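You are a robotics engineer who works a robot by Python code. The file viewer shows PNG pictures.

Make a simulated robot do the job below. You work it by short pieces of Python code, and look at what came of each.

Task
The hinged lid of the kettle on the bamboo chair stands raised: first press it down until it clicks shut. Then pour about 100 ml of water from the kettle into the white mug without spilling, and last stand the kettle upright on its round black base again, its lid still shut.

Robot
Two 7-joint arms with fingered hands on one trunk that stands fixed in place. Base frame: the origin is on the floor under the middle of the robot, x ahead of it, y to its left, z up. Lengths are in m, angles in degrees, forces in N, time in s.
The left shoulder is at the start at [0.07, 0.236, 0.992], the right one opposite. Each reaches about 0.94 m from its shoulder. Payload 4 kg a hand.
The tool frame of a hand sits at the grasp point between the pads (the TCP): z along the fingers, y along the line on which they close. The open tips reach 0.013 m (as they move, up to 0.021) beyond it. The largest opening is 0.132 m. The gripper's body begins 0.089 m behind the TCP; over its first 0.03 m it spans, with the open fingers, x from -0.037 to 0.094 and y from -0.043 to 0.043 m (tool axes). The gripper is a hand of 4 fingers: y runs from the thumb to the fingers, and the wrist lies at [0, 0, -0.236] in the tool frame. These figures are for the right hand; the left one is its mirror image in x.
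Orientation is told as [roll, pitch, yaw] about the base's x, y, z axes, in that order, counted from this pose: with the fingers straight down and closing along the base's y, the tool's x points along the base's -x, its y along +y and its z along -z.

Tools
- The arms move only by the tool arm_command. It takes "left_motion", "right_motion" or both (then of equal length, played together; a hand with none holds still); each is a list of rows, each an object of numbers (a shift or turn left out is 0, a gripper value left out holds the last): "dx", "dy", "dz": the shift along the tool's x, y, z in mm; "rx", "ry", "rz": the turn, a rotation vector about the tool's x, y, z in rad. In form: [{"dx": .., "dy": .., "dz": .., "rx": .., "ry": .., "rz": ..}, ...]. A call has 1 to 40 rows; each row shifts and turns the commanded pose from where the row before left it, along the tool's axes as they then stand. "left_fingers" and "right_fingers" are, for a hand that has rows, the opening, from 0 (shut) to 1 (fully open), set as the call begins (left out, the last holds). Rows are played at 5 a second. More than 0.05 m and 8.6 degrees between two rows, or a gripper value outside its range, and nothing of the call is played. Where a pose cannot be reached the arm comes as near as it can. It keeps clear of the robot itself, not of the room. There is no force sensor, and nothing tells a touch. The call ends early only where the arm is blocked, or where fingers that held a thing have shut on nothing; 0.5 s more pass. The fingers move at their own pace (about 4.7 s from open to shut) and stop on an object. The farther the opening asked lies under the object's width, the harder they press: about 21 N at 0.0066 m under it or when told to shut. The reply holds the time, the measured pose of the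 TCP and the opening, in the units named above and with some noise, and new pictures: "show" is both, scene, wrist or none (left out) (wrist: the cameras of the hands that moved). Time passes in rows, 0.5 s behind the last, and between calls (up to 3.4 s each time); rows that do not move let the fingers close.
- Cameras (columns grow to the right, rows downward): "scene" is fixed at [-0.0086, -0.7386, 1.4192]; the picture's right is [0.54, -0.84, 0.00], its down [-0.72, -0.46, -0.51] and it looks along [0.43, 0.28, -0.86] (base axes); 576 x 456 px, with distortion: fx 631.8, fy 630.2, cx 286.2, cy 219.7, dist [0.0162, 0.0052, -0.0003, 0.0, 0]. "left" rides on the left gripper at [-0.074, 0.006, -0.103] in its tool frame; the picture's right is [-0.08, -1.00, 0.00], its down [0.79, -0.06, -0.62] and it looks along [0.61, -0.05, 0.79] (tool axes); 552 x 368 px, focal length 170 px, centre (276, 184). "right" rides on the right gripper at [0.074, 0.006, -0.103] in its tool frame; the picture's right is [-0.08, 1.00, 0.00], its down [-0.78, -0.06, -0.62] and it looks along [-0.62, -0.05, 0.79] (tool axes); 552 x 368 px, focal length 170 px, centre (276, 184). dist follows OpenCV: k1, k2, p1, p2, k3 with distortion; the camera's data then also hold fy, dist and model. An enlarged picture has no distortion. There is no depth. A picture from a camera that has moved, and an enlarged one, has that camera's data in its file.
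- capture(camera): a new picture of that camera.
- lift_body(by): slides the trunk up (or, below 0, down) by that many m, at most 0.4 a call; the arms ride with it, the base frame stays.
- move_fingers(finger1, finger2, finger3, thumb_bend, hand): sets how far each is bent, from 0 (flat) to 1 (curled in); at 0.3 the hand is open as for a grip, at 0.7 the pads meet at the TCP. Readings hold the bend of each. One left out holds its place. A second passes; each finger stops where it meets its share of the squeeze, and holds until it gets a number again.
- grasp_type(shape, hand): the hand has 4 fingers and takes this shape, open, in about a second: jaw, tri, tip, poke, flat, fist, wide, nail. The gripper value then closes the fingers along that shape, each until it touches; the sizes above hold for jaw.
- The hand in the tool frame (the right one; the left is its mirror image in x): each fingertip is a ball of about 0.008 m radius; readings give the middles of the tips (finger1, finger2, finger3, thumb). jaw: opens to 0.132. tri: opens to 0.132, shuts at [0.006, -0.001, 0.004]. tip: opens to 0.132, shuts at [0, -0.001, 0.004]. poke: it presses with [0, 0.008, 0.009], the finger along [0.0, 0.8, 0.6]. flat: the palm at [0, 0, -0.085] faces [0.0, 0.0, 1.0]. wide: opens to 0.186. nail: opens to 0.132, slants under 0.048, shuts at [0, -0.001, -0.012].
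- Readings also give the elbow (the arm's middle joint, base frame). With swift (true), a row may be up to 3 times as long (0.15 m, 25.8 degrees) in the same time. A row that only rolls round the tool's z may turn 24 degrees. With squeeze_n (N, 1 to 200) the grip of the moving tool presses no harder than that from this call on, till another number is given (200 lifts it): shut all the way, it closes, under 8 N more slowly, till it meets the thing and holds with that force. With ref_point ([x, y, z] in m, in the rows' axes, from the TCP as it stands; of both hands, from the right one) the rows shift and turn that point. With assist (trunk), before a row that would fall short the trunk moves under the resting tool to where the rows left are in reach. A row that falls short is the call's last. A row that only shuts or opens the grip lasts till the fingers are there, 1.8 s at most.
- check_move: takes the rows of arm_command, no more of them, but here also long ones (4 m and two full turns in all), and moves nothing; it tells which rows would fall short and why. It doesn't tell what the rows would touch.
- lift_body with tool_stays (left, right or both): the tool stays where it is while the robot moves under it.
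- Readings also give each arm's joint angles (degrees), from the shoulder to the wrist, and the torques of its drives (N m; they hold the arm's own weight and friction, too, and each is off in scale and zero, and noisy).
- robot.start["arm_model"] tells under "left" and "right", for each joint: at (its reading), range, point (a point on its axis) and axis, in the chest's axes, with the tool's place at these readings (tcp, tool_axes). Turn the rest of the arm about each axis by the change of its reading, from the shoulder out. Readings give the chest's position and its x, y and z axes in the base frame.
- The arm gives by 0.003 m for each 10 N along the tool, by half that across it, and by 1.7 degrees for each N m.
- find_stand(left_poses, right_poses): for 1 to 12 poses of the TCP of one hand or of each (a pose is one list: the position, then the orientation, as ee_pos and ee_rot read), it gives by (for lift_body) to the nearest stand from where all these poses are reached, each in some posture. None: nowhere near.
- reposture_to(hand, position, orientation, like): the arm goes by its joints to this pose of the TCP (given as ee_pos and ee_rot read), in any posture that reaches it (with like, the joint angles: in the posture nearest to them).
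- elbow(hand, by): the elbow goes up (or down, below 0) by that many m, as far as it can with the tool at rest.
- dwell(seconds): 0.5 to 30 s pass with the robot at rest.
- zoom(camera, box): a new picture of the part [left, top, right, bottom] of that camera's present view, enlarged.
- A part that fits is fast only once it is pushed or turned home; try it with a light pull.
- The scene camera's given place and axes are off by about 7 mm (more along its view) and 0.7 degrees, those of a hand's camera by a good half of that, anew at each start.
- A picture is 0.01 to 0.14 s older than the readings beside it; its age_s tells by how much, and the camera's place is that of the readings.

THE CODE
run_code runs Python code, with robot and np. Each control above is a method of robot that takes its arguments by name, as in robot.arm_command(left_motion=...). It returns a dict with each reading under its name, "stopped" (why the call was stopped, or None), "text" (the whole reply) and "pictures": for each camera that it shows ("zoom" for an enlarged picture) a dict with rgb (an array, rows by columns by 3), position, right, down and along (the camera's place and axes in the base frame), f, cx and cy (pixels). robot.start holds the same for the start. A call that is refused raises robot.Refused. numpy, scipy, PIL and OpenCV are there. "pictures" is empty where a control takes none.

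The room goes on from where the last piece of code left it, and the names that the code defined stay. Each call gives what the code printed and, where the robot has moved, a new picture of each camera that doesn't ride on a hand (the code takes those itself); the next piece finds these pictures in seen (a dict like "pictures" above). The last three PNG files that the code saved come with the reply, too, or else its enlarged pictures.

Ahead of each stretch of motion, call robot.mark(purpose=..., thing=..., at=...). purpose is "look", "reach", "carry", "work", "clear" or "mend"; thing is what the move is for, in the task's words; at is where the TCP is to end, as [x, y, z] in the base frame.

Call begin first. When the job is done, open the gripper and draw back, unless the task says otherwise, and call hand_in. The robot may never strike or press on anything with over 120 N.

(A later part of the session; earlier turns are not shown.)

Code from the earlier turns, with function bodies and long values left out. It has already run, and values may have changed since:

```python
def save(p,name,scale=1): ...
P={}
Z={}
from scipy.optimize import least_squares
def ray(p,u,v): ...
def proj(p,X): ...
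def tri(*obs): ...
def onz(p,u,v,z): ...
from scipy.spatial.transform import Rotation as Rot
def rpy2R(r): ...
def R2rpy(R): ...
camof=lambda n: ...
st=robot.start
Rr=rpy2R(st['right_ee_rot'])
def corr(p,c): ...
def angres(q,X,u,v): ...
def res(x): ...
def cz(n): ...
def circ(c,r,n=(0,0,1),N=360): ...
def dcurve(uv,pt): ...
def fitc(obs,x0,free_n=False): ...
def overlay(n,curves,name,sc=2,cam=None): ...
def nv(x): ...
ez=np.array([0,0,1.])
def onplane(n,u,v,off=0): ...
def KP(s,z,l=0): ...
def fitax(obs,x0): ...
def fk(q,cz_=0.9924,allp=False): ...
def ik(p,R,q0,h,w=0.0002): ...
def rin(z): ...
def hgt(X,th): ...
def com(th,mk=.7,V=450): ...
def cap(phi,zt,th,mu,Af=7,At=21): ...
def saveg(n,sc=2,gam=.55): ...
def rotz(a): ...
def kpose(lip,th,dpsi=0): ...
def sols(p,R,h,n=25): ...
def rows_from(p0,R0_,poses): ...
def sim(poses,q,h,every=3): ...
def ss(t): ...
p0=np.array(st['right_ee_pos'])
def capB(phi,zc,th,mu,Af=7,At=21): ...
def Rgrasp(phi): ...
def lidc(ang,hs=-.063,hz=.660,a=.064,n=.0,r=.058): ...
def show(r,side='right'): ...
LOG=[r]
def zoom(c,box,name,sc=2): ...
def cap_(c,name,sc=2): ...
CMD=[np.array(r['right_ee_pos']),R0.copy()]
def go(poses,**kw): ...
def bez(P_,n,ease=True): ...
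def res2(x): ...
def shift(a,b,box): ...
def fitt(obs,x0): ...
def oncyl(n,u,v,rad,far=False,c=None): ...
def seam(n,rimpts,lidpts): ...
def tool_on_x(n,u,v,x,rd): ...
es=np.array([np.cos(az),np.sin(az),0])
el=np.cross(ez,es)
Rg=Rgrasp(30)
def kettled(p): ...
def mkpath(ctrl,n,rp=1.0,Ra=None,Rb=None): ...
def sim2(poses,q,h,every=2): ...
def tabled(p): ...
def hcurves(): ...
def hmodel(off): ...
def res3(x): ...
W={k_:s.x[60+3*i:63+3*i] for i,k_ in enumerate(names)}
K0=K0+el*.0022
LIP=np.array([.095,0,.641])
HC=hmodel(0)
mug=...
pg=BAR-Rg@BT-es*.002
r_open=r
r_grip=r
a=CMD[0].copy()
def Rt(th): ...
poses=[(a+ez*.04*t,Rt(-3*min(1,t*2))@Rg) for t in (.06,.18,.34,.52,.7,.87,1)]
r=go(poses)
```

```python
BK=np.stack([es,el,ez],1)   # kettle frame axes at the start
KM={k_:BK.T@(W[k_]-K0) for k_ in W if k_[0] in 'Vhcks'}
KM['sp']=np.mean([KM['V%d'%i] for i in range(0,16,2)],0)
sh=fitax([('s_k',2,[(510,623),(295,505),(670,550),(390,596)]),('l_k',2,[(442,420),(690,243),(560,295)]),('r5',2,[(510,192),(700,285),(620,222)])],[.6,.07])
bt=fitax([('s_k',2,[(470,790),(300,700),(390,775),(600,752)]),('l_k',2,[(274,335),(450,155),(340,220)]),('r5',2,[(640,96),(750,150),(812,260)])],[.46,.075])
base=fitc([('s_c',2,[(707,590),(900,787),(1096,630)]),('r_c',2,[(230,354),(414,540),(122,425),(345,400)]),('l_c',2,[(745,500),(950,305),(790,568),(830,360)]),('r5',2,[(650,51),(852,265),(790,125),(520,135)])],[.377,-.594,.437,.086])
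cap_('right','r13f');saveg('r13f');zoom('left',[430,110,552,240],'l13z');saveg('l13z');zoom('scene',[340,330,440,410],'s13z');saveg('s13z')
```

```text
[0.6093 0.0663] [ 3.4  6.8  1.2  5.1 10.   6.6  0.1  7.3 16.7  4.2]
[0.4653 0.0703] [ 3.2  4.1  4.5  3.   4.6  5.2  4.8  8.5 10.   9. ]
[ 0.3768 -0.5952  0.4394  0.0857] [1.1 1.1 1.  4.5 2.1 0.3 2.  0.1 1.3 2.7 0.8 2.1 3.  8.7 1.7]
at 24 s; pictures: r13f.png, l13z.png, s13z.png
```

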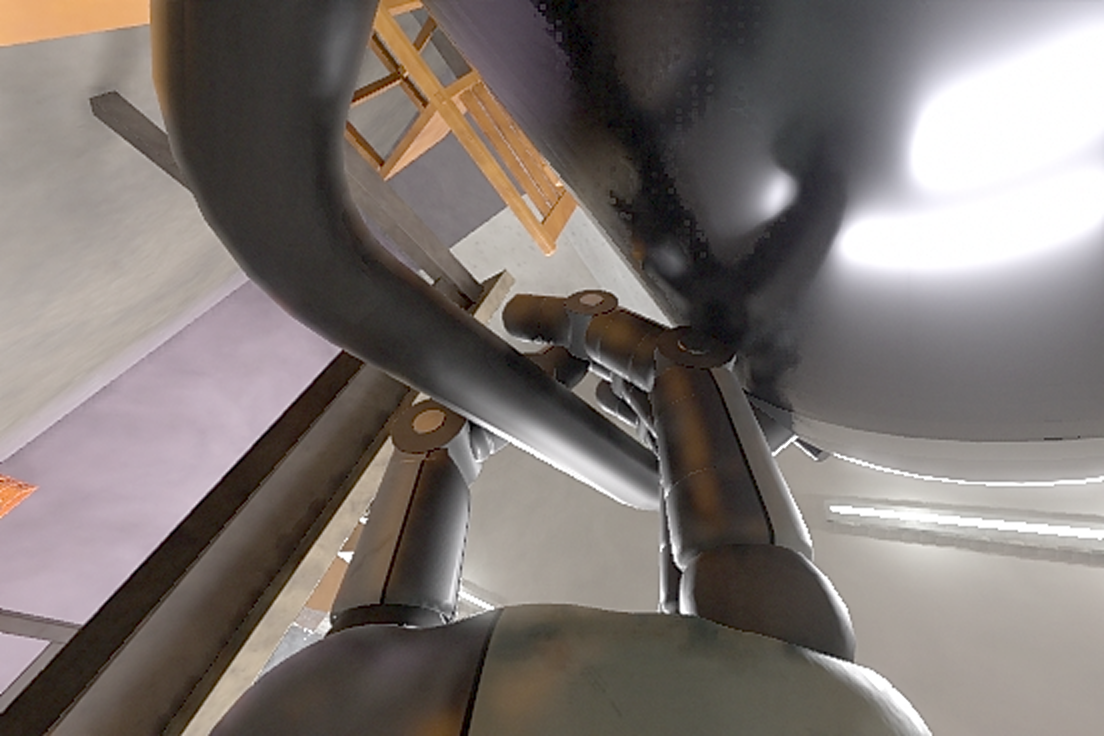

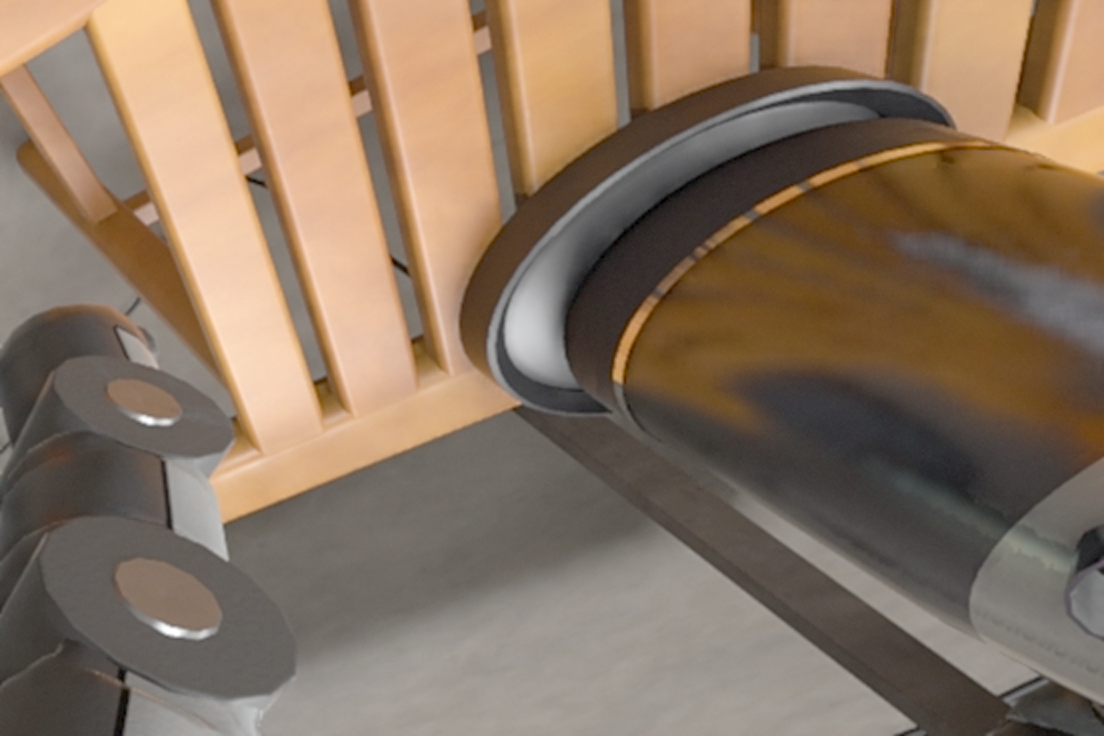

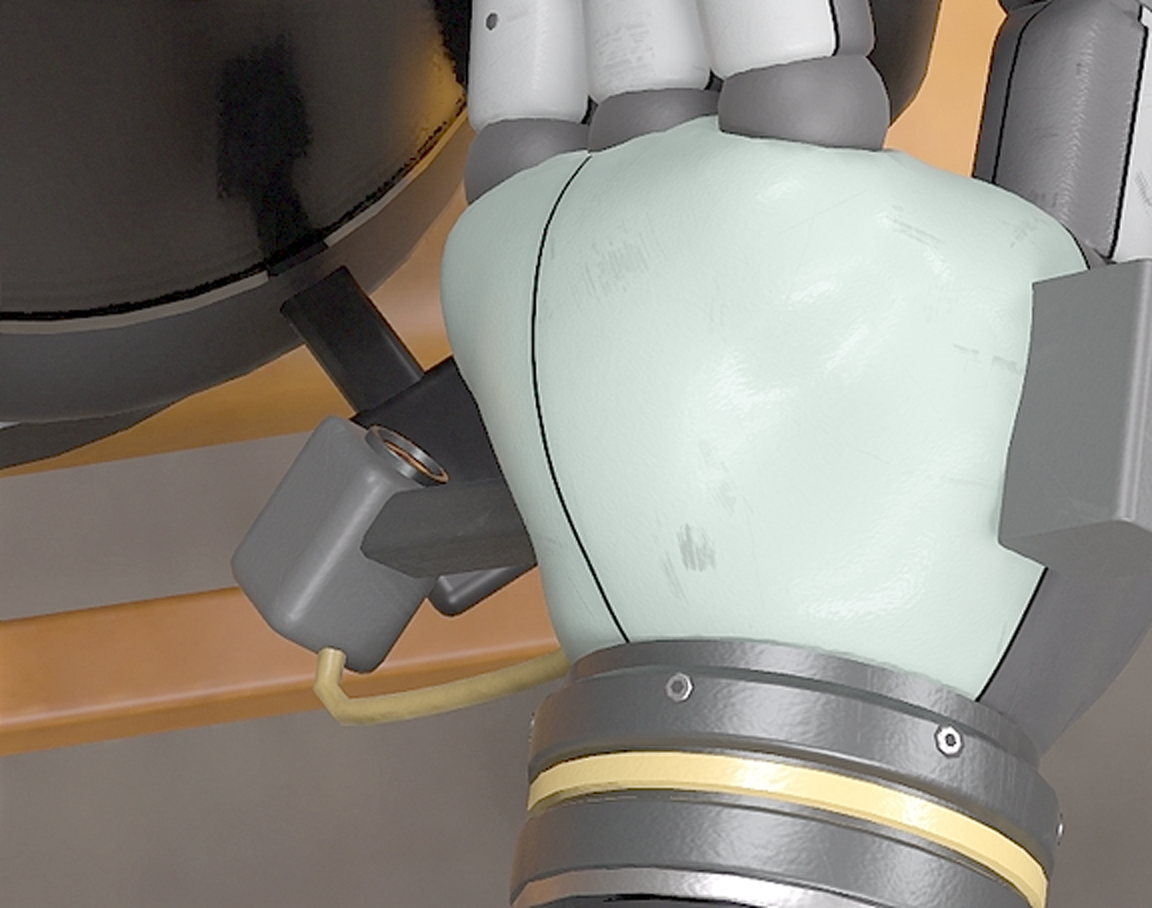

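```python
from scipy.interpolate import CubicSpline
HC3=CubicSpline(np.arange(len(HC)),np.c_[HC[:,0],np.zeros(len(HC)),HC[:,1]+.001])(np.linspace(0,len(HC)-1,120))
def sdist(uv,pt):
    a=uv[:-1];d=uv[1:]-a;t=np.clip(((pt-a)*d).sum(1)/((d*d).sum(1)+1e-12),0,1);e=pt-(a+t[:,None]*d);n=np.linalg.norm(e,axis=1);i=n.argmin();return n[i]*np.sign(d[i,0]*e[i,1]-d[i,1]*e[i,0]),i
def raycurve(cam,C,u,v):
    o,d=ray(cam,u,v);a=np.cross(d,[0,0,1.]);a/=np.linalg.norm(a);b=np.cross(d,a);return sdist(np.c_[(C-o)@a,(C-o)@b],np.zeros(2))[0]
s_=least_squares(lambda x:[raycurve(cz(n),circ(KP(0,x[0]),x[1]),u/2,v/2)*1000 for n,L in [('s_k',[(470,790),(300,700),(390,775),(600,752)]),('l_k',[(274,335),(450,155),(340,220)]),('r5',[(640,96),(750,150),(812,260)])] for u,v in L],[.465,.073],x_scale=.01);print(s_.x,s_.fun.round(1));bt=s_.x
CUR={'H':HC3,'B':circ([0,0,bt[0]],bt[1])}
KC=np.array([0,0,.55])
def fitpose(P_,C_,Rk0,ck0):
    def f(x):
        R=Rot.from_rotvec(x[3:]).as_matrix()@Rk0;c=ck0+x[:3];rr=[]
        for k_,n,u,v in P_:
            o,d=ray(cz(n),u/2,v/2);rr+=list(np.cross(d,c+R@(KM[k_]-KC)-o)*1000)
        for k_,n,L in C_:
            C=c+(CUR[k_]-KC)@R.T;rr+=[raycurve(cz(n),C,u/2,v/2)*1000 for u,v in L]
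        return rr
    s=least_squares(f,np.zeros(6),x_scale=[.01]*3+[.1]*3);print('res',np.round(s.fun,1))
    R=Rot.from_rotvec(s.x[3:]).as_matrix()@Rk0;c=ck0+s.x[:3];print('centre',c.round(4),'yaw,tilt,roll',Rot.from_matrix(R).as_euler('ZYX',degrees=True).round(1));return R,c
def KW(R,c,X): return c+(np.array(X)-KC)@R.T
Rk,ck=fitpose([('h2','s13',706,338),('h1','s13',668,411),('c1','s13',322,330),('c2','s13',428,163),('kn2','s13',470,244),('sp','s13',283,229),('sw','s13z',450,614),('h1','r13',1016,685)],
 [('H','r13f',[(255,50),(265,190),(330,290),(450,365),(600,455)]),('B','l13z',[(618,375),(760,208),(950,146)]),('B','s13',[(480,790),(590,772)])],rotz(-12)@BK,K0+[0,0,.57])
Rh=rpy2R(r['right_ee_rot']);ph=np.array(r['right_ee_pos'])
inT=lambda X:((KW(Rk,ck,X)-ph)@Rh).round(4)
print('bar in tool',inT(HC3[[30,45,55,65,75,87]]));print('switch in tool',inT([KM['sw'],KM['sw2']]))
print('cam in kettle',(Rk.T@(ph+Rh@[.078,.006,-.108]-ck)+KC).round(3),KM['sw'].round(3),KM['sw2'].round(3))
Bm=KW(Rk,ck,circ([0,0,.432],.073));print('lowest',Bm[Bm[:,2].argmin()])
```

```text
[0.46685365 0.07215956] [ 1.8  2.6  3.1  1.3  1.1  1.7 -3.   0.6 -4.6 -4.9]
res [-0.2  0.1 -0.1 -0.  -0.3 -0.  -0.6 -0.9 -0.5 -1.   0.8 -0.3  0.2  0.3
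  0.2 -0.6  0.3 -0.2 -0.7  1.3 -0.2 -1.1 -0.4  0.6 -0.5  0.  -0.8 -0.5
 -0.7  1.3 -0.1  0.2 -0.1  0.8]
centre [ 0.3803 -0.6103  0.5564] yaw,tilt,roll [93.3  5.2  3.2]
bar in tool [[-0.0453  0.0508 -0.0275]
 [-0.0401  0.0361 -0.0312]
 [-0.0266  0.0231 -0.0335]
 [-0.0083  0.0083 -0.0359]
 [ 0.0266 -0.0206 -0.0407]
 [ 0.0553 -0.0416 -0.0438]]
switch in tool [[ 0.1152 -0.0365 -0.1124]
 [ 0.1034 -0.0492 -0.0964]]
cam in kettle [-0.088  0.077  0.513] [-0.1    0.073  0.458] [-0.112  0.053  0.461]
lowest [ 0.40847277 -0.55733541  0.4312568 ]
at 24 s; pictures: none, as the robot has not moved
```

```python
for n,rd,a,b in [('r10',r_open,(868,454),(679,323)),('r12',r_grip,(780,444),(568,335)),('r13',r,(737,441),(511,346))]:
    print(rd['right_bend'][0],'f1 PIP',tool_on_x(n,*a,.0335,rd),'DIP',tool_on_x(n,*b,.0325,rd),rd['right_fingertips'][0])
print('f1 .52',tool_on_x('r8',795,354,.0335,LOG[6]),tool_on_x('r8',711,291,.0325,LOG[6]))
print('f1 .3',tool_on_x('r_fi',640,222,.0335,st),tool_on_x('r_fi',586,96,.0325,st))
print('th .3',tool_on_x('r_th',393,296,.0122,st),tool_on_x('r_th',412,134,.0112,st))
print('th .6',tool_on_x('rK0',353,438,.0122,r_open),tool_on_x('r10',194,496,.0112,r_open))
print('th .74',tool_on_x('r12',122,613,.0122,r_grip),tool_on_x('r12',329,492,.0112,r_grip))
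print('th now',tool_on_x('r13',160,608,.0122,r))
def tool_on_xs(n,u,v,x,rd): return tool_on_x(n,u,v,x,rd)
print('scene th',tool_on_x('s13',938,638,-.0122,r),tool_on_x('s13',886,541,-.0112,r),'f3 PIP',tool_on_x('s13',782,535,-.0335,r))
print('tips in kettle',[(Rk.T@(ph+Rh@np.array(t)-ck)+KC).round(3) for t in [(-.023,.04,-.035),(0,.033,-.037),(.023,.02,-.039),(0,-.015,-.038)]])
_,_,ps,ax=fk(r['right_joint angles'],.7663,True)
dt=np.array(r['right_joint torques'])-np.array(r_open['right_joint torques'])
cm=KW(Rk,ck,[-.005,0,.515]);print(dt,[round(float(ax[i]@np.cross(cm-ps[i],ez)),3) for i in range(7)])
```

```text
0.61 f1 PIP [ 0.0335  0.0417 -0.0544] DIP [ 0.0325  0.0336 -0.0239] [0.0225, 0.0229, 0.0052]
0.73 f1 PIP [ 0.0335  0.0351 -0.053 ] DIP [ 0.0325  0.0198 -0.0253] [0.0231, 0.0038, -0.001]
0.78 f1 PIP [ 0.0335  0.0337 -0.0458] DIP [ 0.0325  0.0135 -0.0197] [0.0236, -0.0057, -0.0061]
f1 .52 [ 0.0335  0.0504 -0.0528] [ 0.0325  0.046  -0.0218]
f1 .3 [ 0.0335  0.0513 -0.0532] [ 0.0325  0.0625 -0.0228]
th .3 [ 0.0122 -0.0588 -0.05  ] [ 0.0112 -0.0726 -0.0193]
th .6 [ 0.0122 -0.0491 -0.0515] [ 0.0112 -0.033  -0.0241]
th .74 [ 0.0122 -0.0365 -0.0487] [ 0.0112 -0.0138 -0.0262]
th now [ 0.0122 -0.0325 -0.0435]
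scene th [-0.0122 -0.0321 -0.0409] [-0.0112 -0.0074 -0.017 ] f3 PIP [-0.0335  0.0519 -0.0453]
tips in kettle [array([-0.101,  0.006,  0.621]), array([-0.094,  0.009,  0.598]), array([-0.091,  0.009,  0.572]), array([-0.131, -0.004,  0.57 ])]
[ 2.98 -0.76  4.13  0.02  1.55  0.54  0.55] [0.31, -0.181, 0.437, 0.116, 0.097, 0.082, 0.101]
at 24 s; pictures: none, as the robot has not moved
```

```python
Bc0=np.stack([P['right']['right'],P['right']['down'],P['right']['along']],1);RTC=Rr.T@Bc0;PTC=np.array([.074,.006,-.103])
PTC0=Rr.T@(P['right']['position']-p0);print(PTC0)
def handpose(n):
    p=Z[n];B=np.stack([p['right'],p['down'],p['along']],1);R=B@RTC.T;return np.array(p['position'])-R@PTC0,R
for n in ['r10','r11','r12','r13','r13f']:
    p,R=handpose(n);print(n,p.round(4),R2rpy(R).round(1),Z[n]['rd'],Z[n]['age_s'])
print(r['right_ee_pos'],r['right_ee_rot'],r_grip['right_ee_pos'],r_open['right_ee_pos'])
```

```text
[ 0.07507896  0.0013     -0.10246912]
r10 [ 0.4213 -0.7117  0.5581] [ 89.9 -60.2 -70.4] {'stopped': None, '2.16 times; it has an f, cx and cy of its own': ''} 0.046
r11 [ 0.4229 -0.7114  0.5583] [ 90.  -60.4 -70.5] {'stopped': None, '2.16 times; it has an f, cx and cy of its own': ''} 0.026
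r12 [ 0.4216 -0.7114  0.5597] [ 90.1 -60.5 -70.5] {'stopped': None, '2.16 times; it has an f, cx and cy of its own': ''} 0.034
r13 [ 0.4219 -0.7115  0.5973] [ 90.5 -58.1 -71. ] {'stopped': None, '2.16 times; it has an f, cx and cy of its own': ''} 0.028
r13f [ 0.4219 -0.7115  0.5973] [ 90.5 -58.1 -71. ] {'stopped': None, 'taken': ''} 0.028
[0.4239, -0.7134, 0.5959] [90.8, -58.0, -71.1] [0.4255, -0.7109, 0.5567] [0.4233, -0.7118, 0.5542]
at 24 s; pictures: none, as the robot has not moved
```

```python
PTC0=PTC.copy()
def tx(n,u,v,x,ref=None):
    p,R=handpose(ref or n);o,d=ray(cz(n),u/2,v/2);o=R.T@(o-p);d=R.T@d;return (o+d*(x-o[0])/d[0]).round(4)[1:]
for n,b_,a,b in [('r_fi',.3,(640,222),(586,96)),('r5f',.46,(820,358),(740,294)),('r8',.52,(795,354),(711,291)),('r10',.61,(868,454),(679,323)),('r12',.73,(780,444),(568,335)),('r13',.78,(737,441),(511,346))]:
    print('f1',b_,tx(n,*a,.0335),tx(n,*b,.0325))
print('th .3',tx('r_th',393,296,.0122),tx('r_th',412,134,.0112))
print('th .6',tx('rK0',353,438,.0122),tx('r10',194,496,.0112))
print('th .74',tx('r12',122,613,.0122),tx('r12',329,492,.0112))
print('th now',tx('r13',160,608,.0122))
print('scene th',tx('s13',938,638,-.0122,'r13'),tx('s13',886,541,-.0112,'r13'),'f3 PIP',tx('s13',782,535,-.0335,'r13'))
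print('scene th12',tx('s12',843,507,-.0122,'r12'),tx('s12',774,380,-.0112,'r12'),'f3 PIP',tx('s12',598,367,-.0335,'r12'),tx('s12',638,248,-.0325,'r12'))
for n,rd in [('R',st),('r1',LOG[0]),('r2',LOG[1]),('r3',LOG[2]),('r4',LOG[3]),('r5',LOG[4]),('r7',LOG[5]),('r8',LOG[6]),('r9',LOG[7]),('r10',LOG[8]),('r12',r_grip),('r13',r)]:
    print(n,((handpose(n)[0]-rd['right_ee_pos'])*1000).round(1))
ph,Rh=handpose('r13');print(inT(HC3[[30,45,55,65,75,87]]))
```

```text
f1 0.3 [ 0.0548 -0.0551] [ 0.0657 -0.0254]
f1 0.46 [ 0.0556 -0.0543] [ 0.0538 -0.0244]
f1 0.52 [ 0.052  -0.0526] [ 0.0474 -0.0215]
f1 0.61 [ 0.0455 -0.0504] [ 0.0369 -0.0185]
f1 0.73 [ 0.0384 -0.0478] [ 0.0226 -0.0195]
f1 0.78 [ 0.0347 -0.0468] [ 0.0151 -0.0214]
th .3 [-0.0531 -0.0514] [-0.0666 -0.0212]
th .6 [-0.0488 -0.0483] [-0.0321 -0.0201]
th .74 [-0.0348 -0.0443] [-0.0117 -0.0214]
th now [-0.0301 -0.0438]
scene th [-0.0314 -0.0395] [-0.0066 -0.0156] f3 PIP [ 0.0527 -0.0442]
scene th12 [-0.0363 -0.0385] [-0.0122 -0.0143] f3 PIP [ 0.0553 -0.0438] [ 0.048  -0.0102]
R [-1.1 -4.7 -0.5]
r1 [-1.2 -0.8  0.3]
r2 [-1.9 -1.3  1.8]
r3 [-1.3 -3.2 -0.5]
r4 [-1.  -2.3  1.4]
r5 [-0.3 -2.6 -1.3]
r7 [-1.  -0.4 -0.4]
r8 [ 0.2 -1.2 -0.5]
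r9 [-1.9 -2.1  0.2]
r10 [-0.3 -3.1  0.6]
r12 [-2.2 -3.7 -0.2]
r13 [-0.3 -1.1 -2. ]
[[-0.0465  0.0525 -0.027 ]
 [-0.0413  0.0378 -0.0306]
 [-0.0278  0.0248 -0.033 ]
 [-0.0094  0.0101 -0.0353]
 [ 0.0255 -0.0189 -0.0399]
 [ 0.0542 -0.0398 -0.0429]]
at 24 s; pictures: none, as the robot has not moved
```

```python
a=CMD[0].copy()
poses=[(a+ez*.06*t-el*.02*t*t,Rt(-3-2*t)@Rg) for t in (.06,.18,.34,.52,.7,.86,.96,1)]
robot.mark(purpose='carry',thing='kettle',at=poses[-1][0].tolist())
r=go(poses)
cap_('right','r14');saveg('r14');zoom('left',[430,110,552,240],'l14');saveg('l14');zoom('scene',[260,160,480,385],'s14')
print('right post',onz(cz('S'),396,160,.42),'mid',onz(cz('S'),301,168,.42))
```

```text
t 26.3 stopped None
  ee_pos [0.4427, -0.7052, 0.6569]
  ee_rot [90.2, -55.1, -70.5]
  finger_gap 0.0172
  bend [0.81, 0.62, 0.59, 0.7]
  fingertips [[0.0237, -0.0107, -0.0094], [0.0003, 0.0193, 0.0078], [-0.0233, 0.0276, 0.0054], [-0.0004, 0.0111, -0.0029]]
  joint angles [113.5, 118.8, -112.1, 81.0, -11.9, 54.2, 16.3]
  joint torques [4.92, -12.15, 17.48, 4.04, 3.18, 1.37, 1.09]
  elbow [-0.0554, -0.5531, 0.7007]
  chest [0.0016, -0.0037, 0.7663]
  err mm [1.  1.2 0.9] deg [-0.06 -0.14 -0.04]
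right post [ 0.74022457 -0.54169819  0.42      ] mid [ 0.62393649 -0.3944237   0.42      ]
at 26 s; pictures: scene, r14.png, l14.png, s14.png
```

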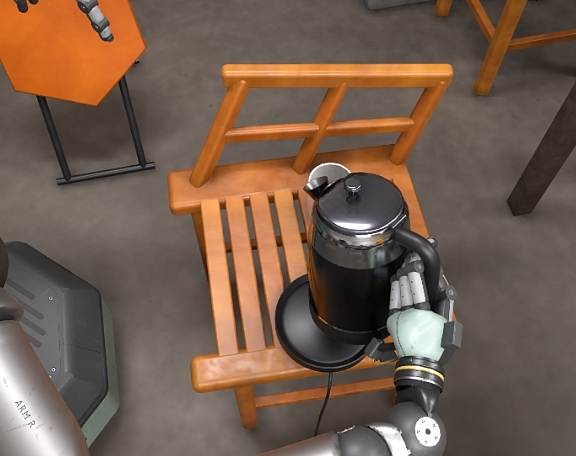

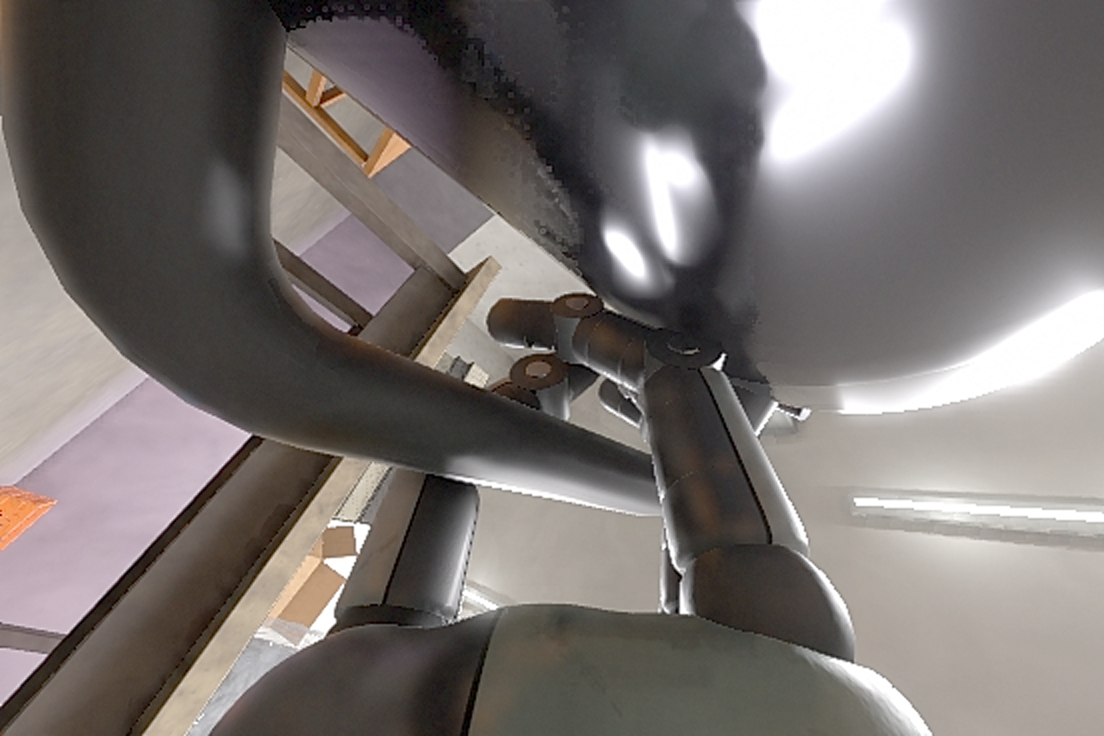

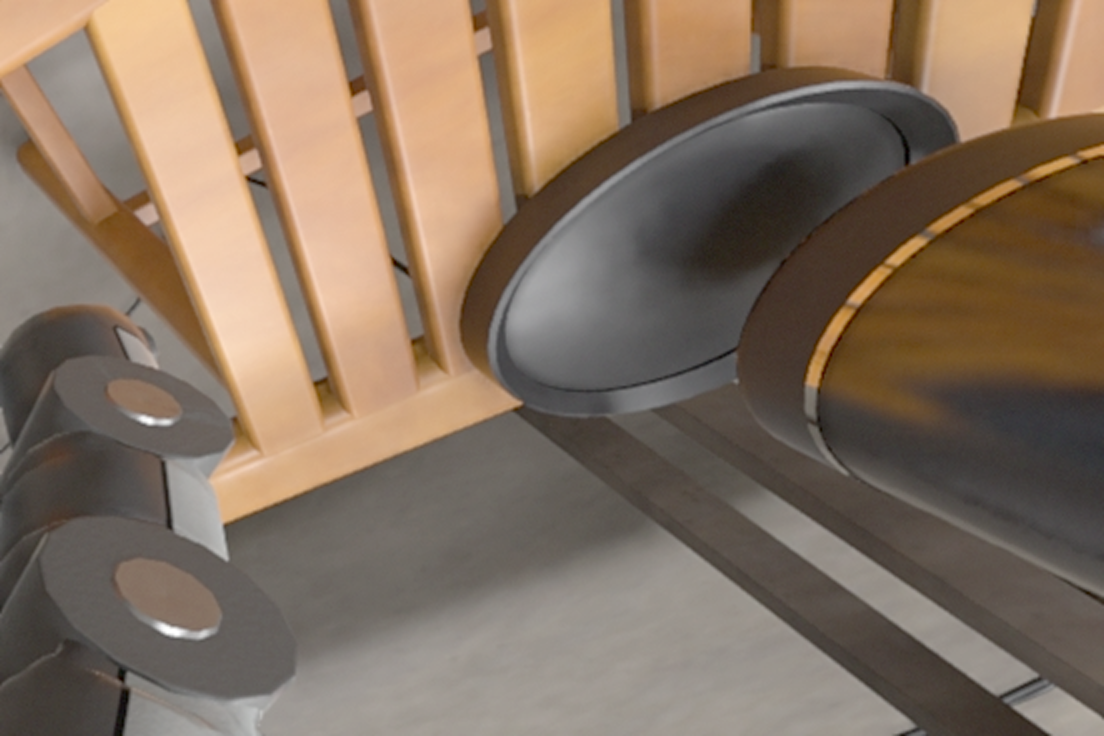

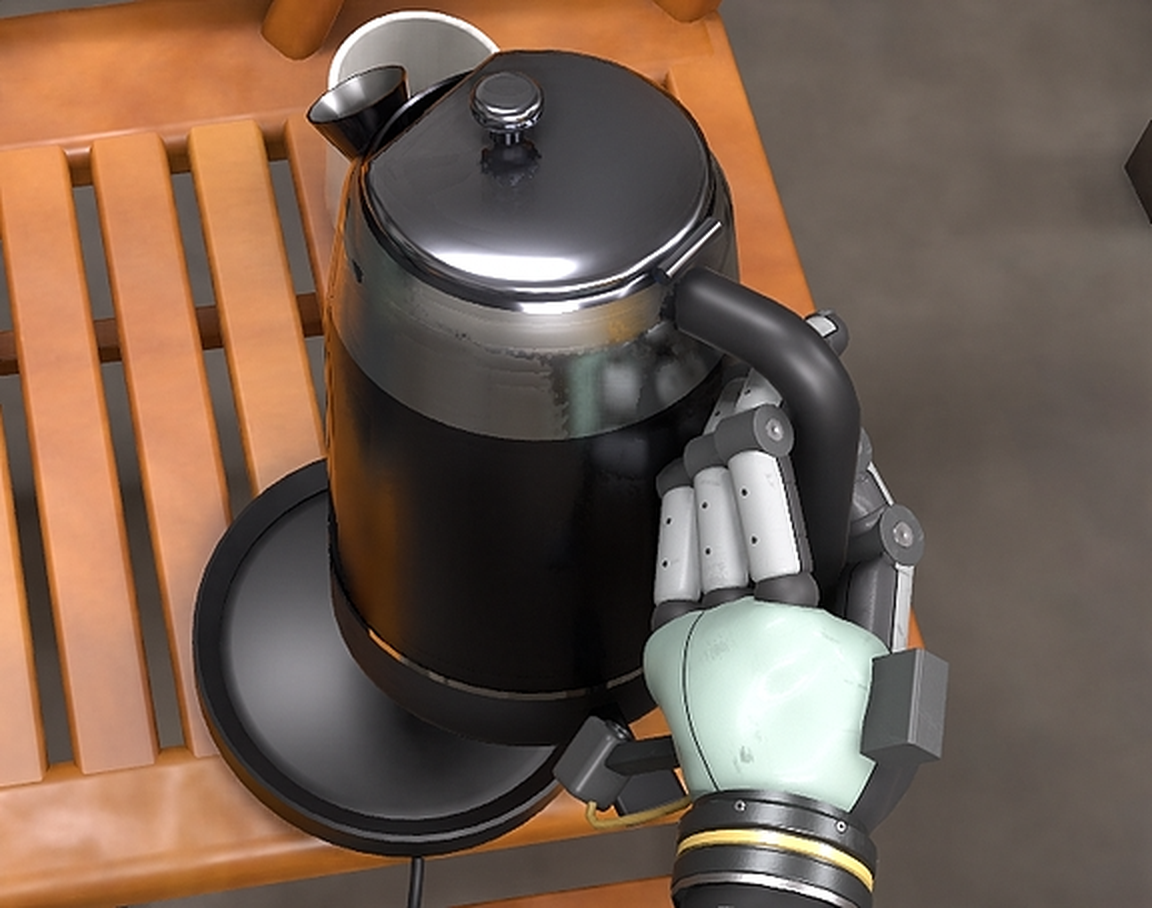

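```python
Rk,ck=fitpose([('h2','s14',717,221),('h1','s14',659,276),('c1','s14',360,166),('c2','s14',490,56),('kn2','s14',507,100),('sp','s14',357,95),('h1','r14',806,414)],
 [('H','r14',[(145,60),(150,210),(270,362),(450,420),(620,478)]),('B','l14',[(813,385),(925,233),(1080,157)]),('B','s14',[(530,696),(380,641),(620,682)])],Rk,ck+[0.02,0,.06])
ph,Rh=handpose('r14')
def report():
    print('bar in tool',inT(HC3[[30,45,55,65,75,87]]))
    print('cam in kettle',(Rk.T@(ph+Rh@[.078,.006,-.108]-ck)+KC).round(3),'switch',KM['sw'].round(3),KM['sw2'].round(3))
    Bm=KW(Rk,ck,circ([0,0,.432],.073));print('lowest',Bm[Bm[:,2].argmin()].round(3),'lip',KW(Rk,ck,LIP).round(4),'axis tilt',np.degrees(np.arccos(Rk[2,2])).round(1),'dir',np.degrees(np.arctan2(Rk[1,2],Rk[0,2])).round(1))
    print('PIPs in kettle',[(Rk.T@(ph+Rh@np.array(t)-ck)+KC).round(3) for t in [(-.023,.05,-.047),(0,.044,-.047),(.023,.032,-.046),(0,-.029,-.043)]])
report()
_,_,ps,ax=fk(r['right_joint angles'],.7663,True)
dt=np.array(r['right_joint torques'])-np.array(r_open['right_joint torques'])
cm=KW(Rk,ck,[-.003,0,.515]);print(dt,[round(float(ax[i]@np.cross(cm-ps[i],ez)),3) for i in range(7)])
```

```text
res [-0.2  1.5  0.1 -0.7 -0.7 -0.5 -1.3 -0.7 -1.  -1.9 -0.8 -1.4  0.2  0.7
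  0.3 -0.5  1.   0.  -1.7 -0.4  1.2 -1.3 -1.4 -0.6  0.5 -1.8 -0.7  0.4
  0.5 -0.9 -0.3  0.7]
centre [ 0.4134 -0.613   0.6094] yaw,tilt,roll [80.9 11.3  7.2]
bar in tool [[-0.044   0.0555 -0.0247]
 [-0.0403  0.0416 -0.0318]
 [-0.0283  0.0279 -0.0368]
 [-0.0117  0.0119 -0.0421]
 [ 0.0198 -0.0192 -0.0527]
 [ 0.046  -0.0423 -0.06  ]]
cam in kettle [-0.093  0.07   0.507] switch [-0.1    0.073  0.458] [-0.112  0.053  0.461]
lowest [ 0.443 -0.581  0.478] lip [ 0.4421 -0.5053  0.6793] axis tilt 13.4 dir 48.3
PIPs in kettle [array([-0.104,  0.02 ,  0.622]), array([-0.093,  0.022,  0.601]), array([-0.084,  0.019,  0.577]), array([-0.134, -0.017,  0.555])]
[4.89 2.01 7.08 0.86 2.12 0.95 1.08] [0.339, -0.155, 0.468, 0.088, 0.134, 0.072, 0.087]
at 26 s; pictures: none, as the robot has not moved
```

```python
F3=np.array([-.023,.05,-.047])
def Rhand(rho,psi=0): return rotz(psi)@Rt(rho)@Rg
def hp_(f3,rho,psi=0): R=Rhand(rho,psi);return (np.array(f3)-R@F3,R)
f0=CMD[0]+CMD[1]@F3;print(f0);STATE_UP=(Rh.T@Rk,Rh.T@(ck-ph))
f1=np.array([.53,-.665,.745]);n=22
ps_=bez([f0,f0+[.02,.005,.04],f1],n)
poses=[hp_(p,-5+67*(.5*t+.5*ss(t))) for p,t in zip(ps_,np.linspace(0,1,n+1)[1:])]
sim2(poses,r['right_joint angles'],.7663,4)
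t_=robot.check_move(right_motion=rows_from(*CMD,poses))['text'];print(t_);assert t_.startswith('every')
robot.mark(purpose='carry',thing='kettle',at=poses[-1][0].tolist())
r=go(poses)
cap_('right','r15');saveg('r15');zoom('left',[430,20,552,240],'l15');saveg('l15');zoom('scene',[250,100,500,330],'s15')
```

```text
[ 0.38807578 -0.6960705   0.70351932]
0 [ 114.  118. -113.   79.  -11.   55.   15.] 0.0 ket 0.004 tab 0.114
4 [ 111.  115. -111.   78.   -8.   55.    9.] 0.0 ket 0.009 tab 0.113
8 [ 108.  111. -109.   76.   -5.   54.   -1.] 0.0 ket 0.021 tab 0.121
12 [ 105.  106. -106.   73.   -1.   52.  -11.] 0.0 ket 0.043 tab 0.143
16 [ 102.  101. -103.   70.    1.   50.  -22.] 0.0 ket 0.075 tab 0.164
20 [ 100.   96. -102.   68.    2.   48.  -31.] 0.0 ket 0.097 tab 0.186
21 [ 100.   95. -102.   67.    2.   48.  -32.] 0.0 ket 0.102 tab 0.19
every row is in reach
right fingertips at the last pose, as now bent (base frame): [[0.592, -0.723, 0.738], [0.596, -0.682, 0.742], [0.587, -0.665, 0.757], [0.588, -0.692, 0.746]]
t 31.2 stopped None
  ee_pos [0.5937, -0.7009, 0.7523]
  ee_rot [-90.1, -58.1, 109.7]
  finger_gap 0.014
  bend [0.76, 0.58, 0.56, 0.97]
  fingertips [[0.0231, -0.0007, -0.0052], [0.0002, 0.0252, 0.0102], [-0.0226, 0.0313, 0.0044], [0.0002, 0.0165, -0.0044]]
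  joint angles [95.3, 96.1, -96.6, 68.8, 1.5, 46.9, -32.2]
  joint torques [14.1, -4.17, 17.52, 0.92, 4.27, 0.16, 0.51]
  elbow [0.063, -0.584, 0.7611]
  chest [0.0023, -0.0031, 0.7665]
  err mm [ 1.  -0.3  0.3] deg [ 0.11 -0.02 -0.08]
at 31 s; pictures: scene, r15.png, l15.png, s15.png
```

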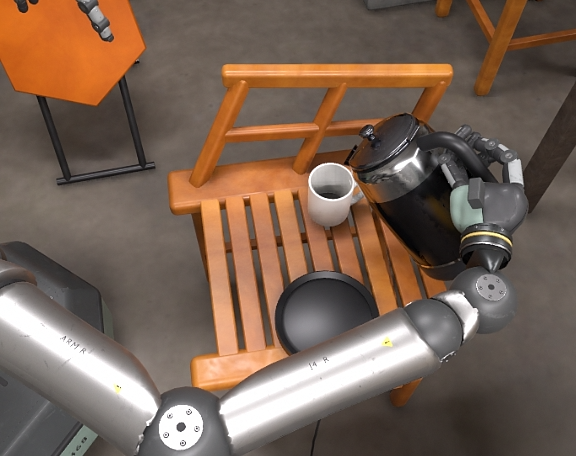

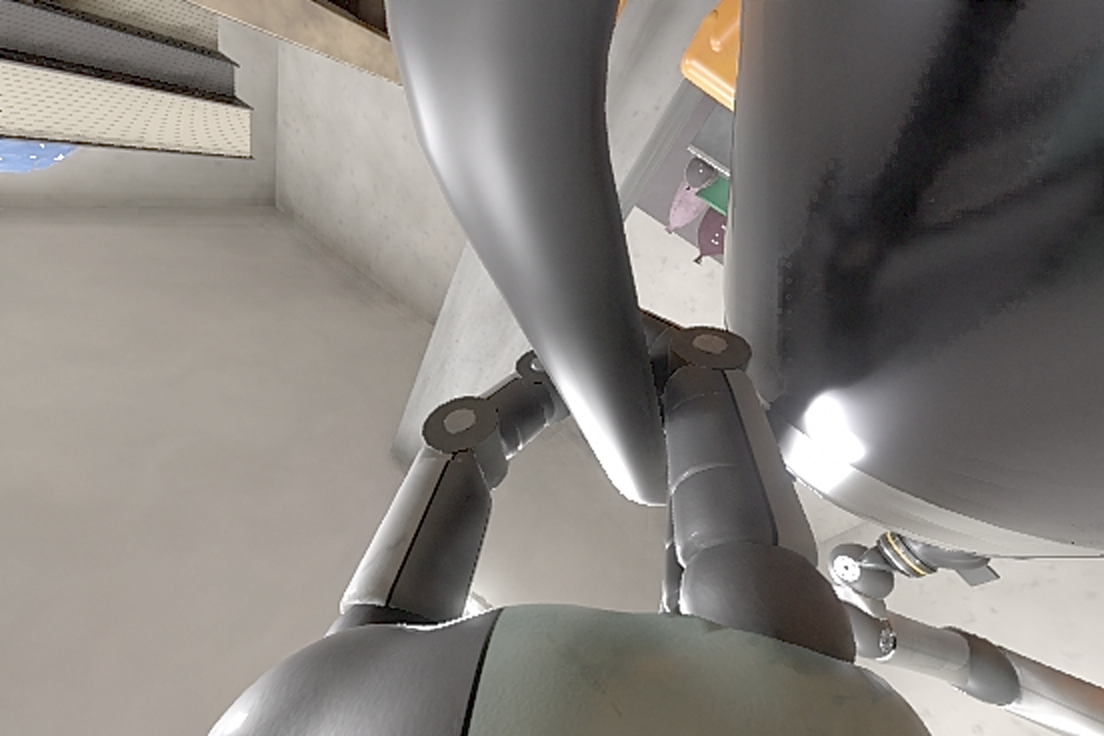

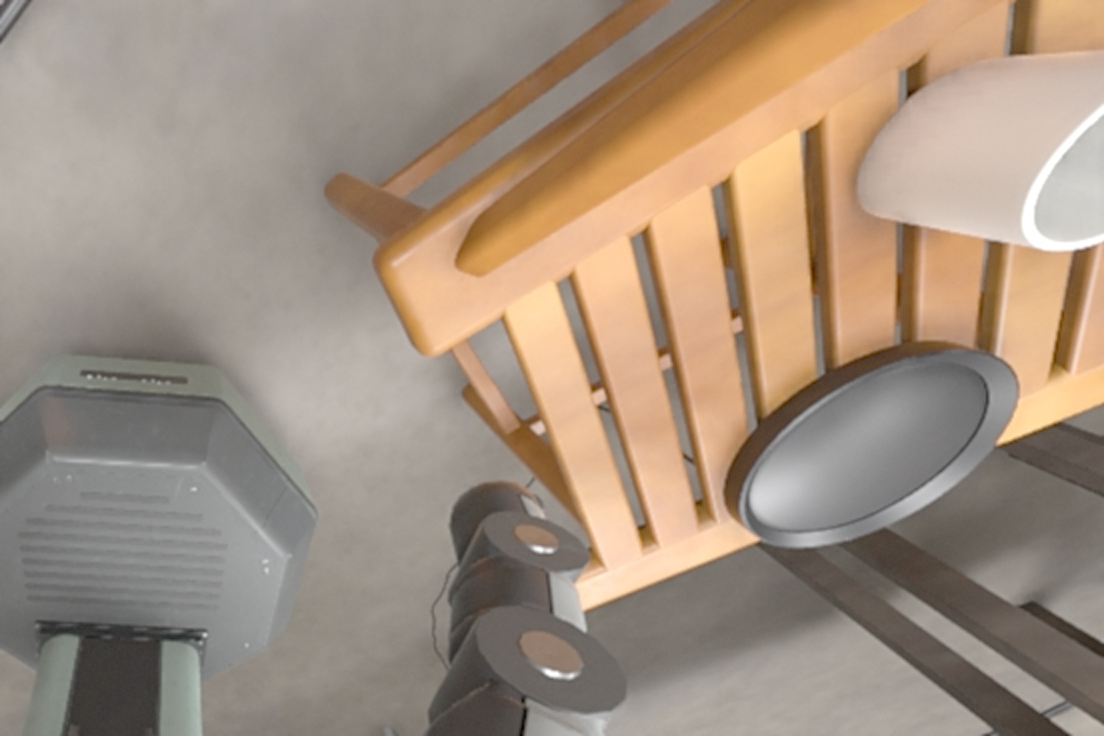

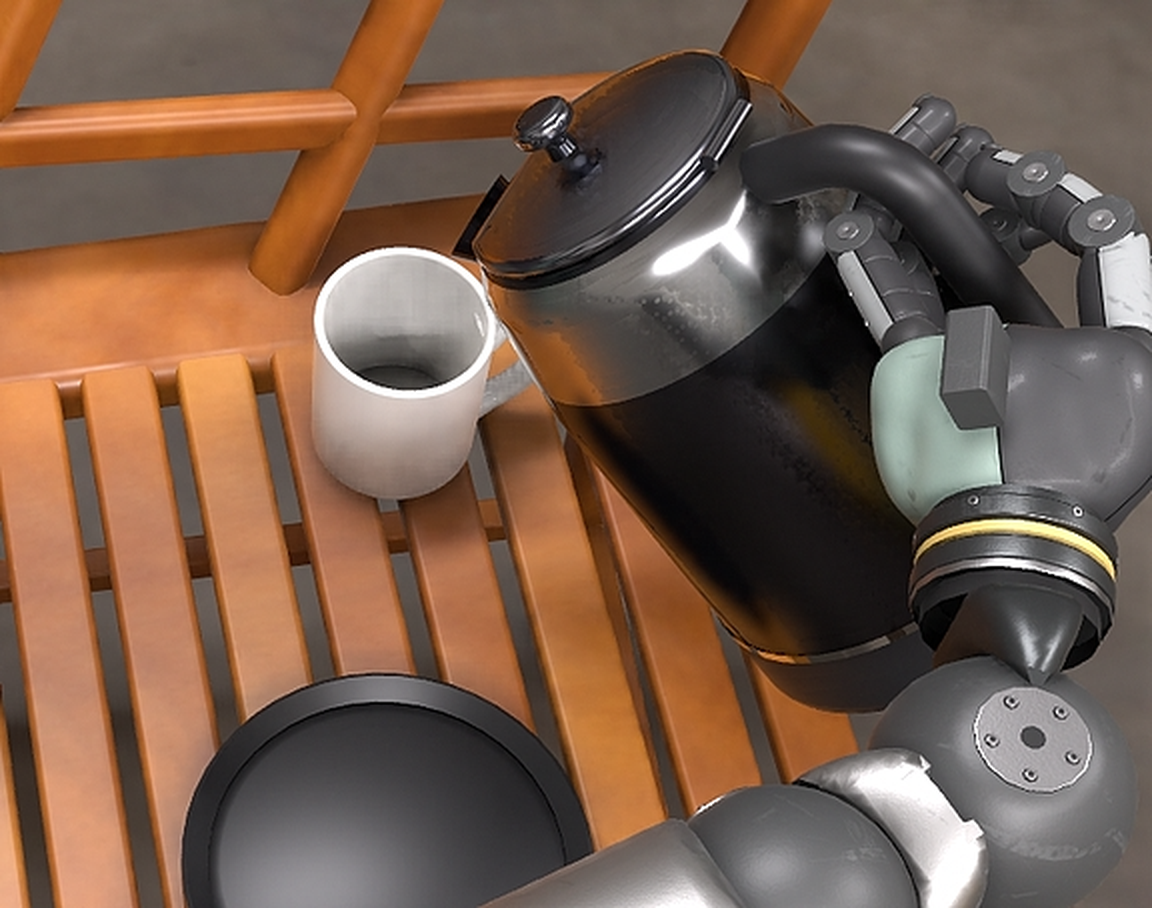

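```python
ph,Rh=handpose('r15')
Rk,ck=fitpose([('h2','s15',746,102),('h1','s15',706,166),('c1','s15',474,250),('kn2','s15',543,124),('sp','s15',480,213)],
 [('H','r15',[(502,30),(517,150),(567,300),(607,400),(634,470)]),('B','s15',[(790,659),(880,642),(730,628)])],Rt(45)@BK,np.array([.54,-.65,.62]))
report()
zoom('scene',[295,150,385,230],'sM0');zoom('scene',[335,105,445,195],'s15z')
CUR['S']=circ(KM['sp'],.019,[np.sin(np.radians(34)),0,np.cos(np.radians(34))]);CUR['L']=circ([0,0,.665],.0565);CUR['F']=circ([0,0,.434],.073)
overlay('s15',[KW(Rk,ck,CUR[k_]) for k_ in 'HBSLF']+[circ(base[:3],base[3]),circ(mug[:3],mug[3])],'s15o.png')
```

```text
res [-0.8  2.1 -0.3 -0.8 -0.6 -0.7  1.3 -2.3  0.3  1.4  0.4  1.2  0.6  0.7
  0.6  1.9  0.5 -0.4 -0.4 -0.8  0.2 -1.2  0.4]
centre [ 0.5537 -0.6472  0.6237] yaw,tilt,roll [90.2 44.5 -2.7]
bar in tool [[-0.0446  0.0429 -0.0268]
 [-0.0341  0.0316 -0.0314]
 [-0.0167  0.0254 -0.0356]
 [ 0.0057  0.0197 -0.0402]
 [ 0.0488  0.008  -0.0494]
 [ 0.0831  0.001  -0.0561]]
cam in kettle [-0.129  0.052  0.505] switch [-0.1    0.073  0.458] [-0.112  0.053  0.461]
lowest [ 0.556 -0.678  0.488] lip [ 0.5489 -0.5158  0.622 ] axis tilt 44.5 dir 94.1
PIPs in kettle [array([-0.097,  0.018,  0.623]), array([-0.097,  0.014,  0.599]), array([-0.103,  0.007,  0.575]), array([-0.165, -0.01 ,  0.586])]
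at 31 s; pictures: sM0.png, s15z.png, s15o.png
```

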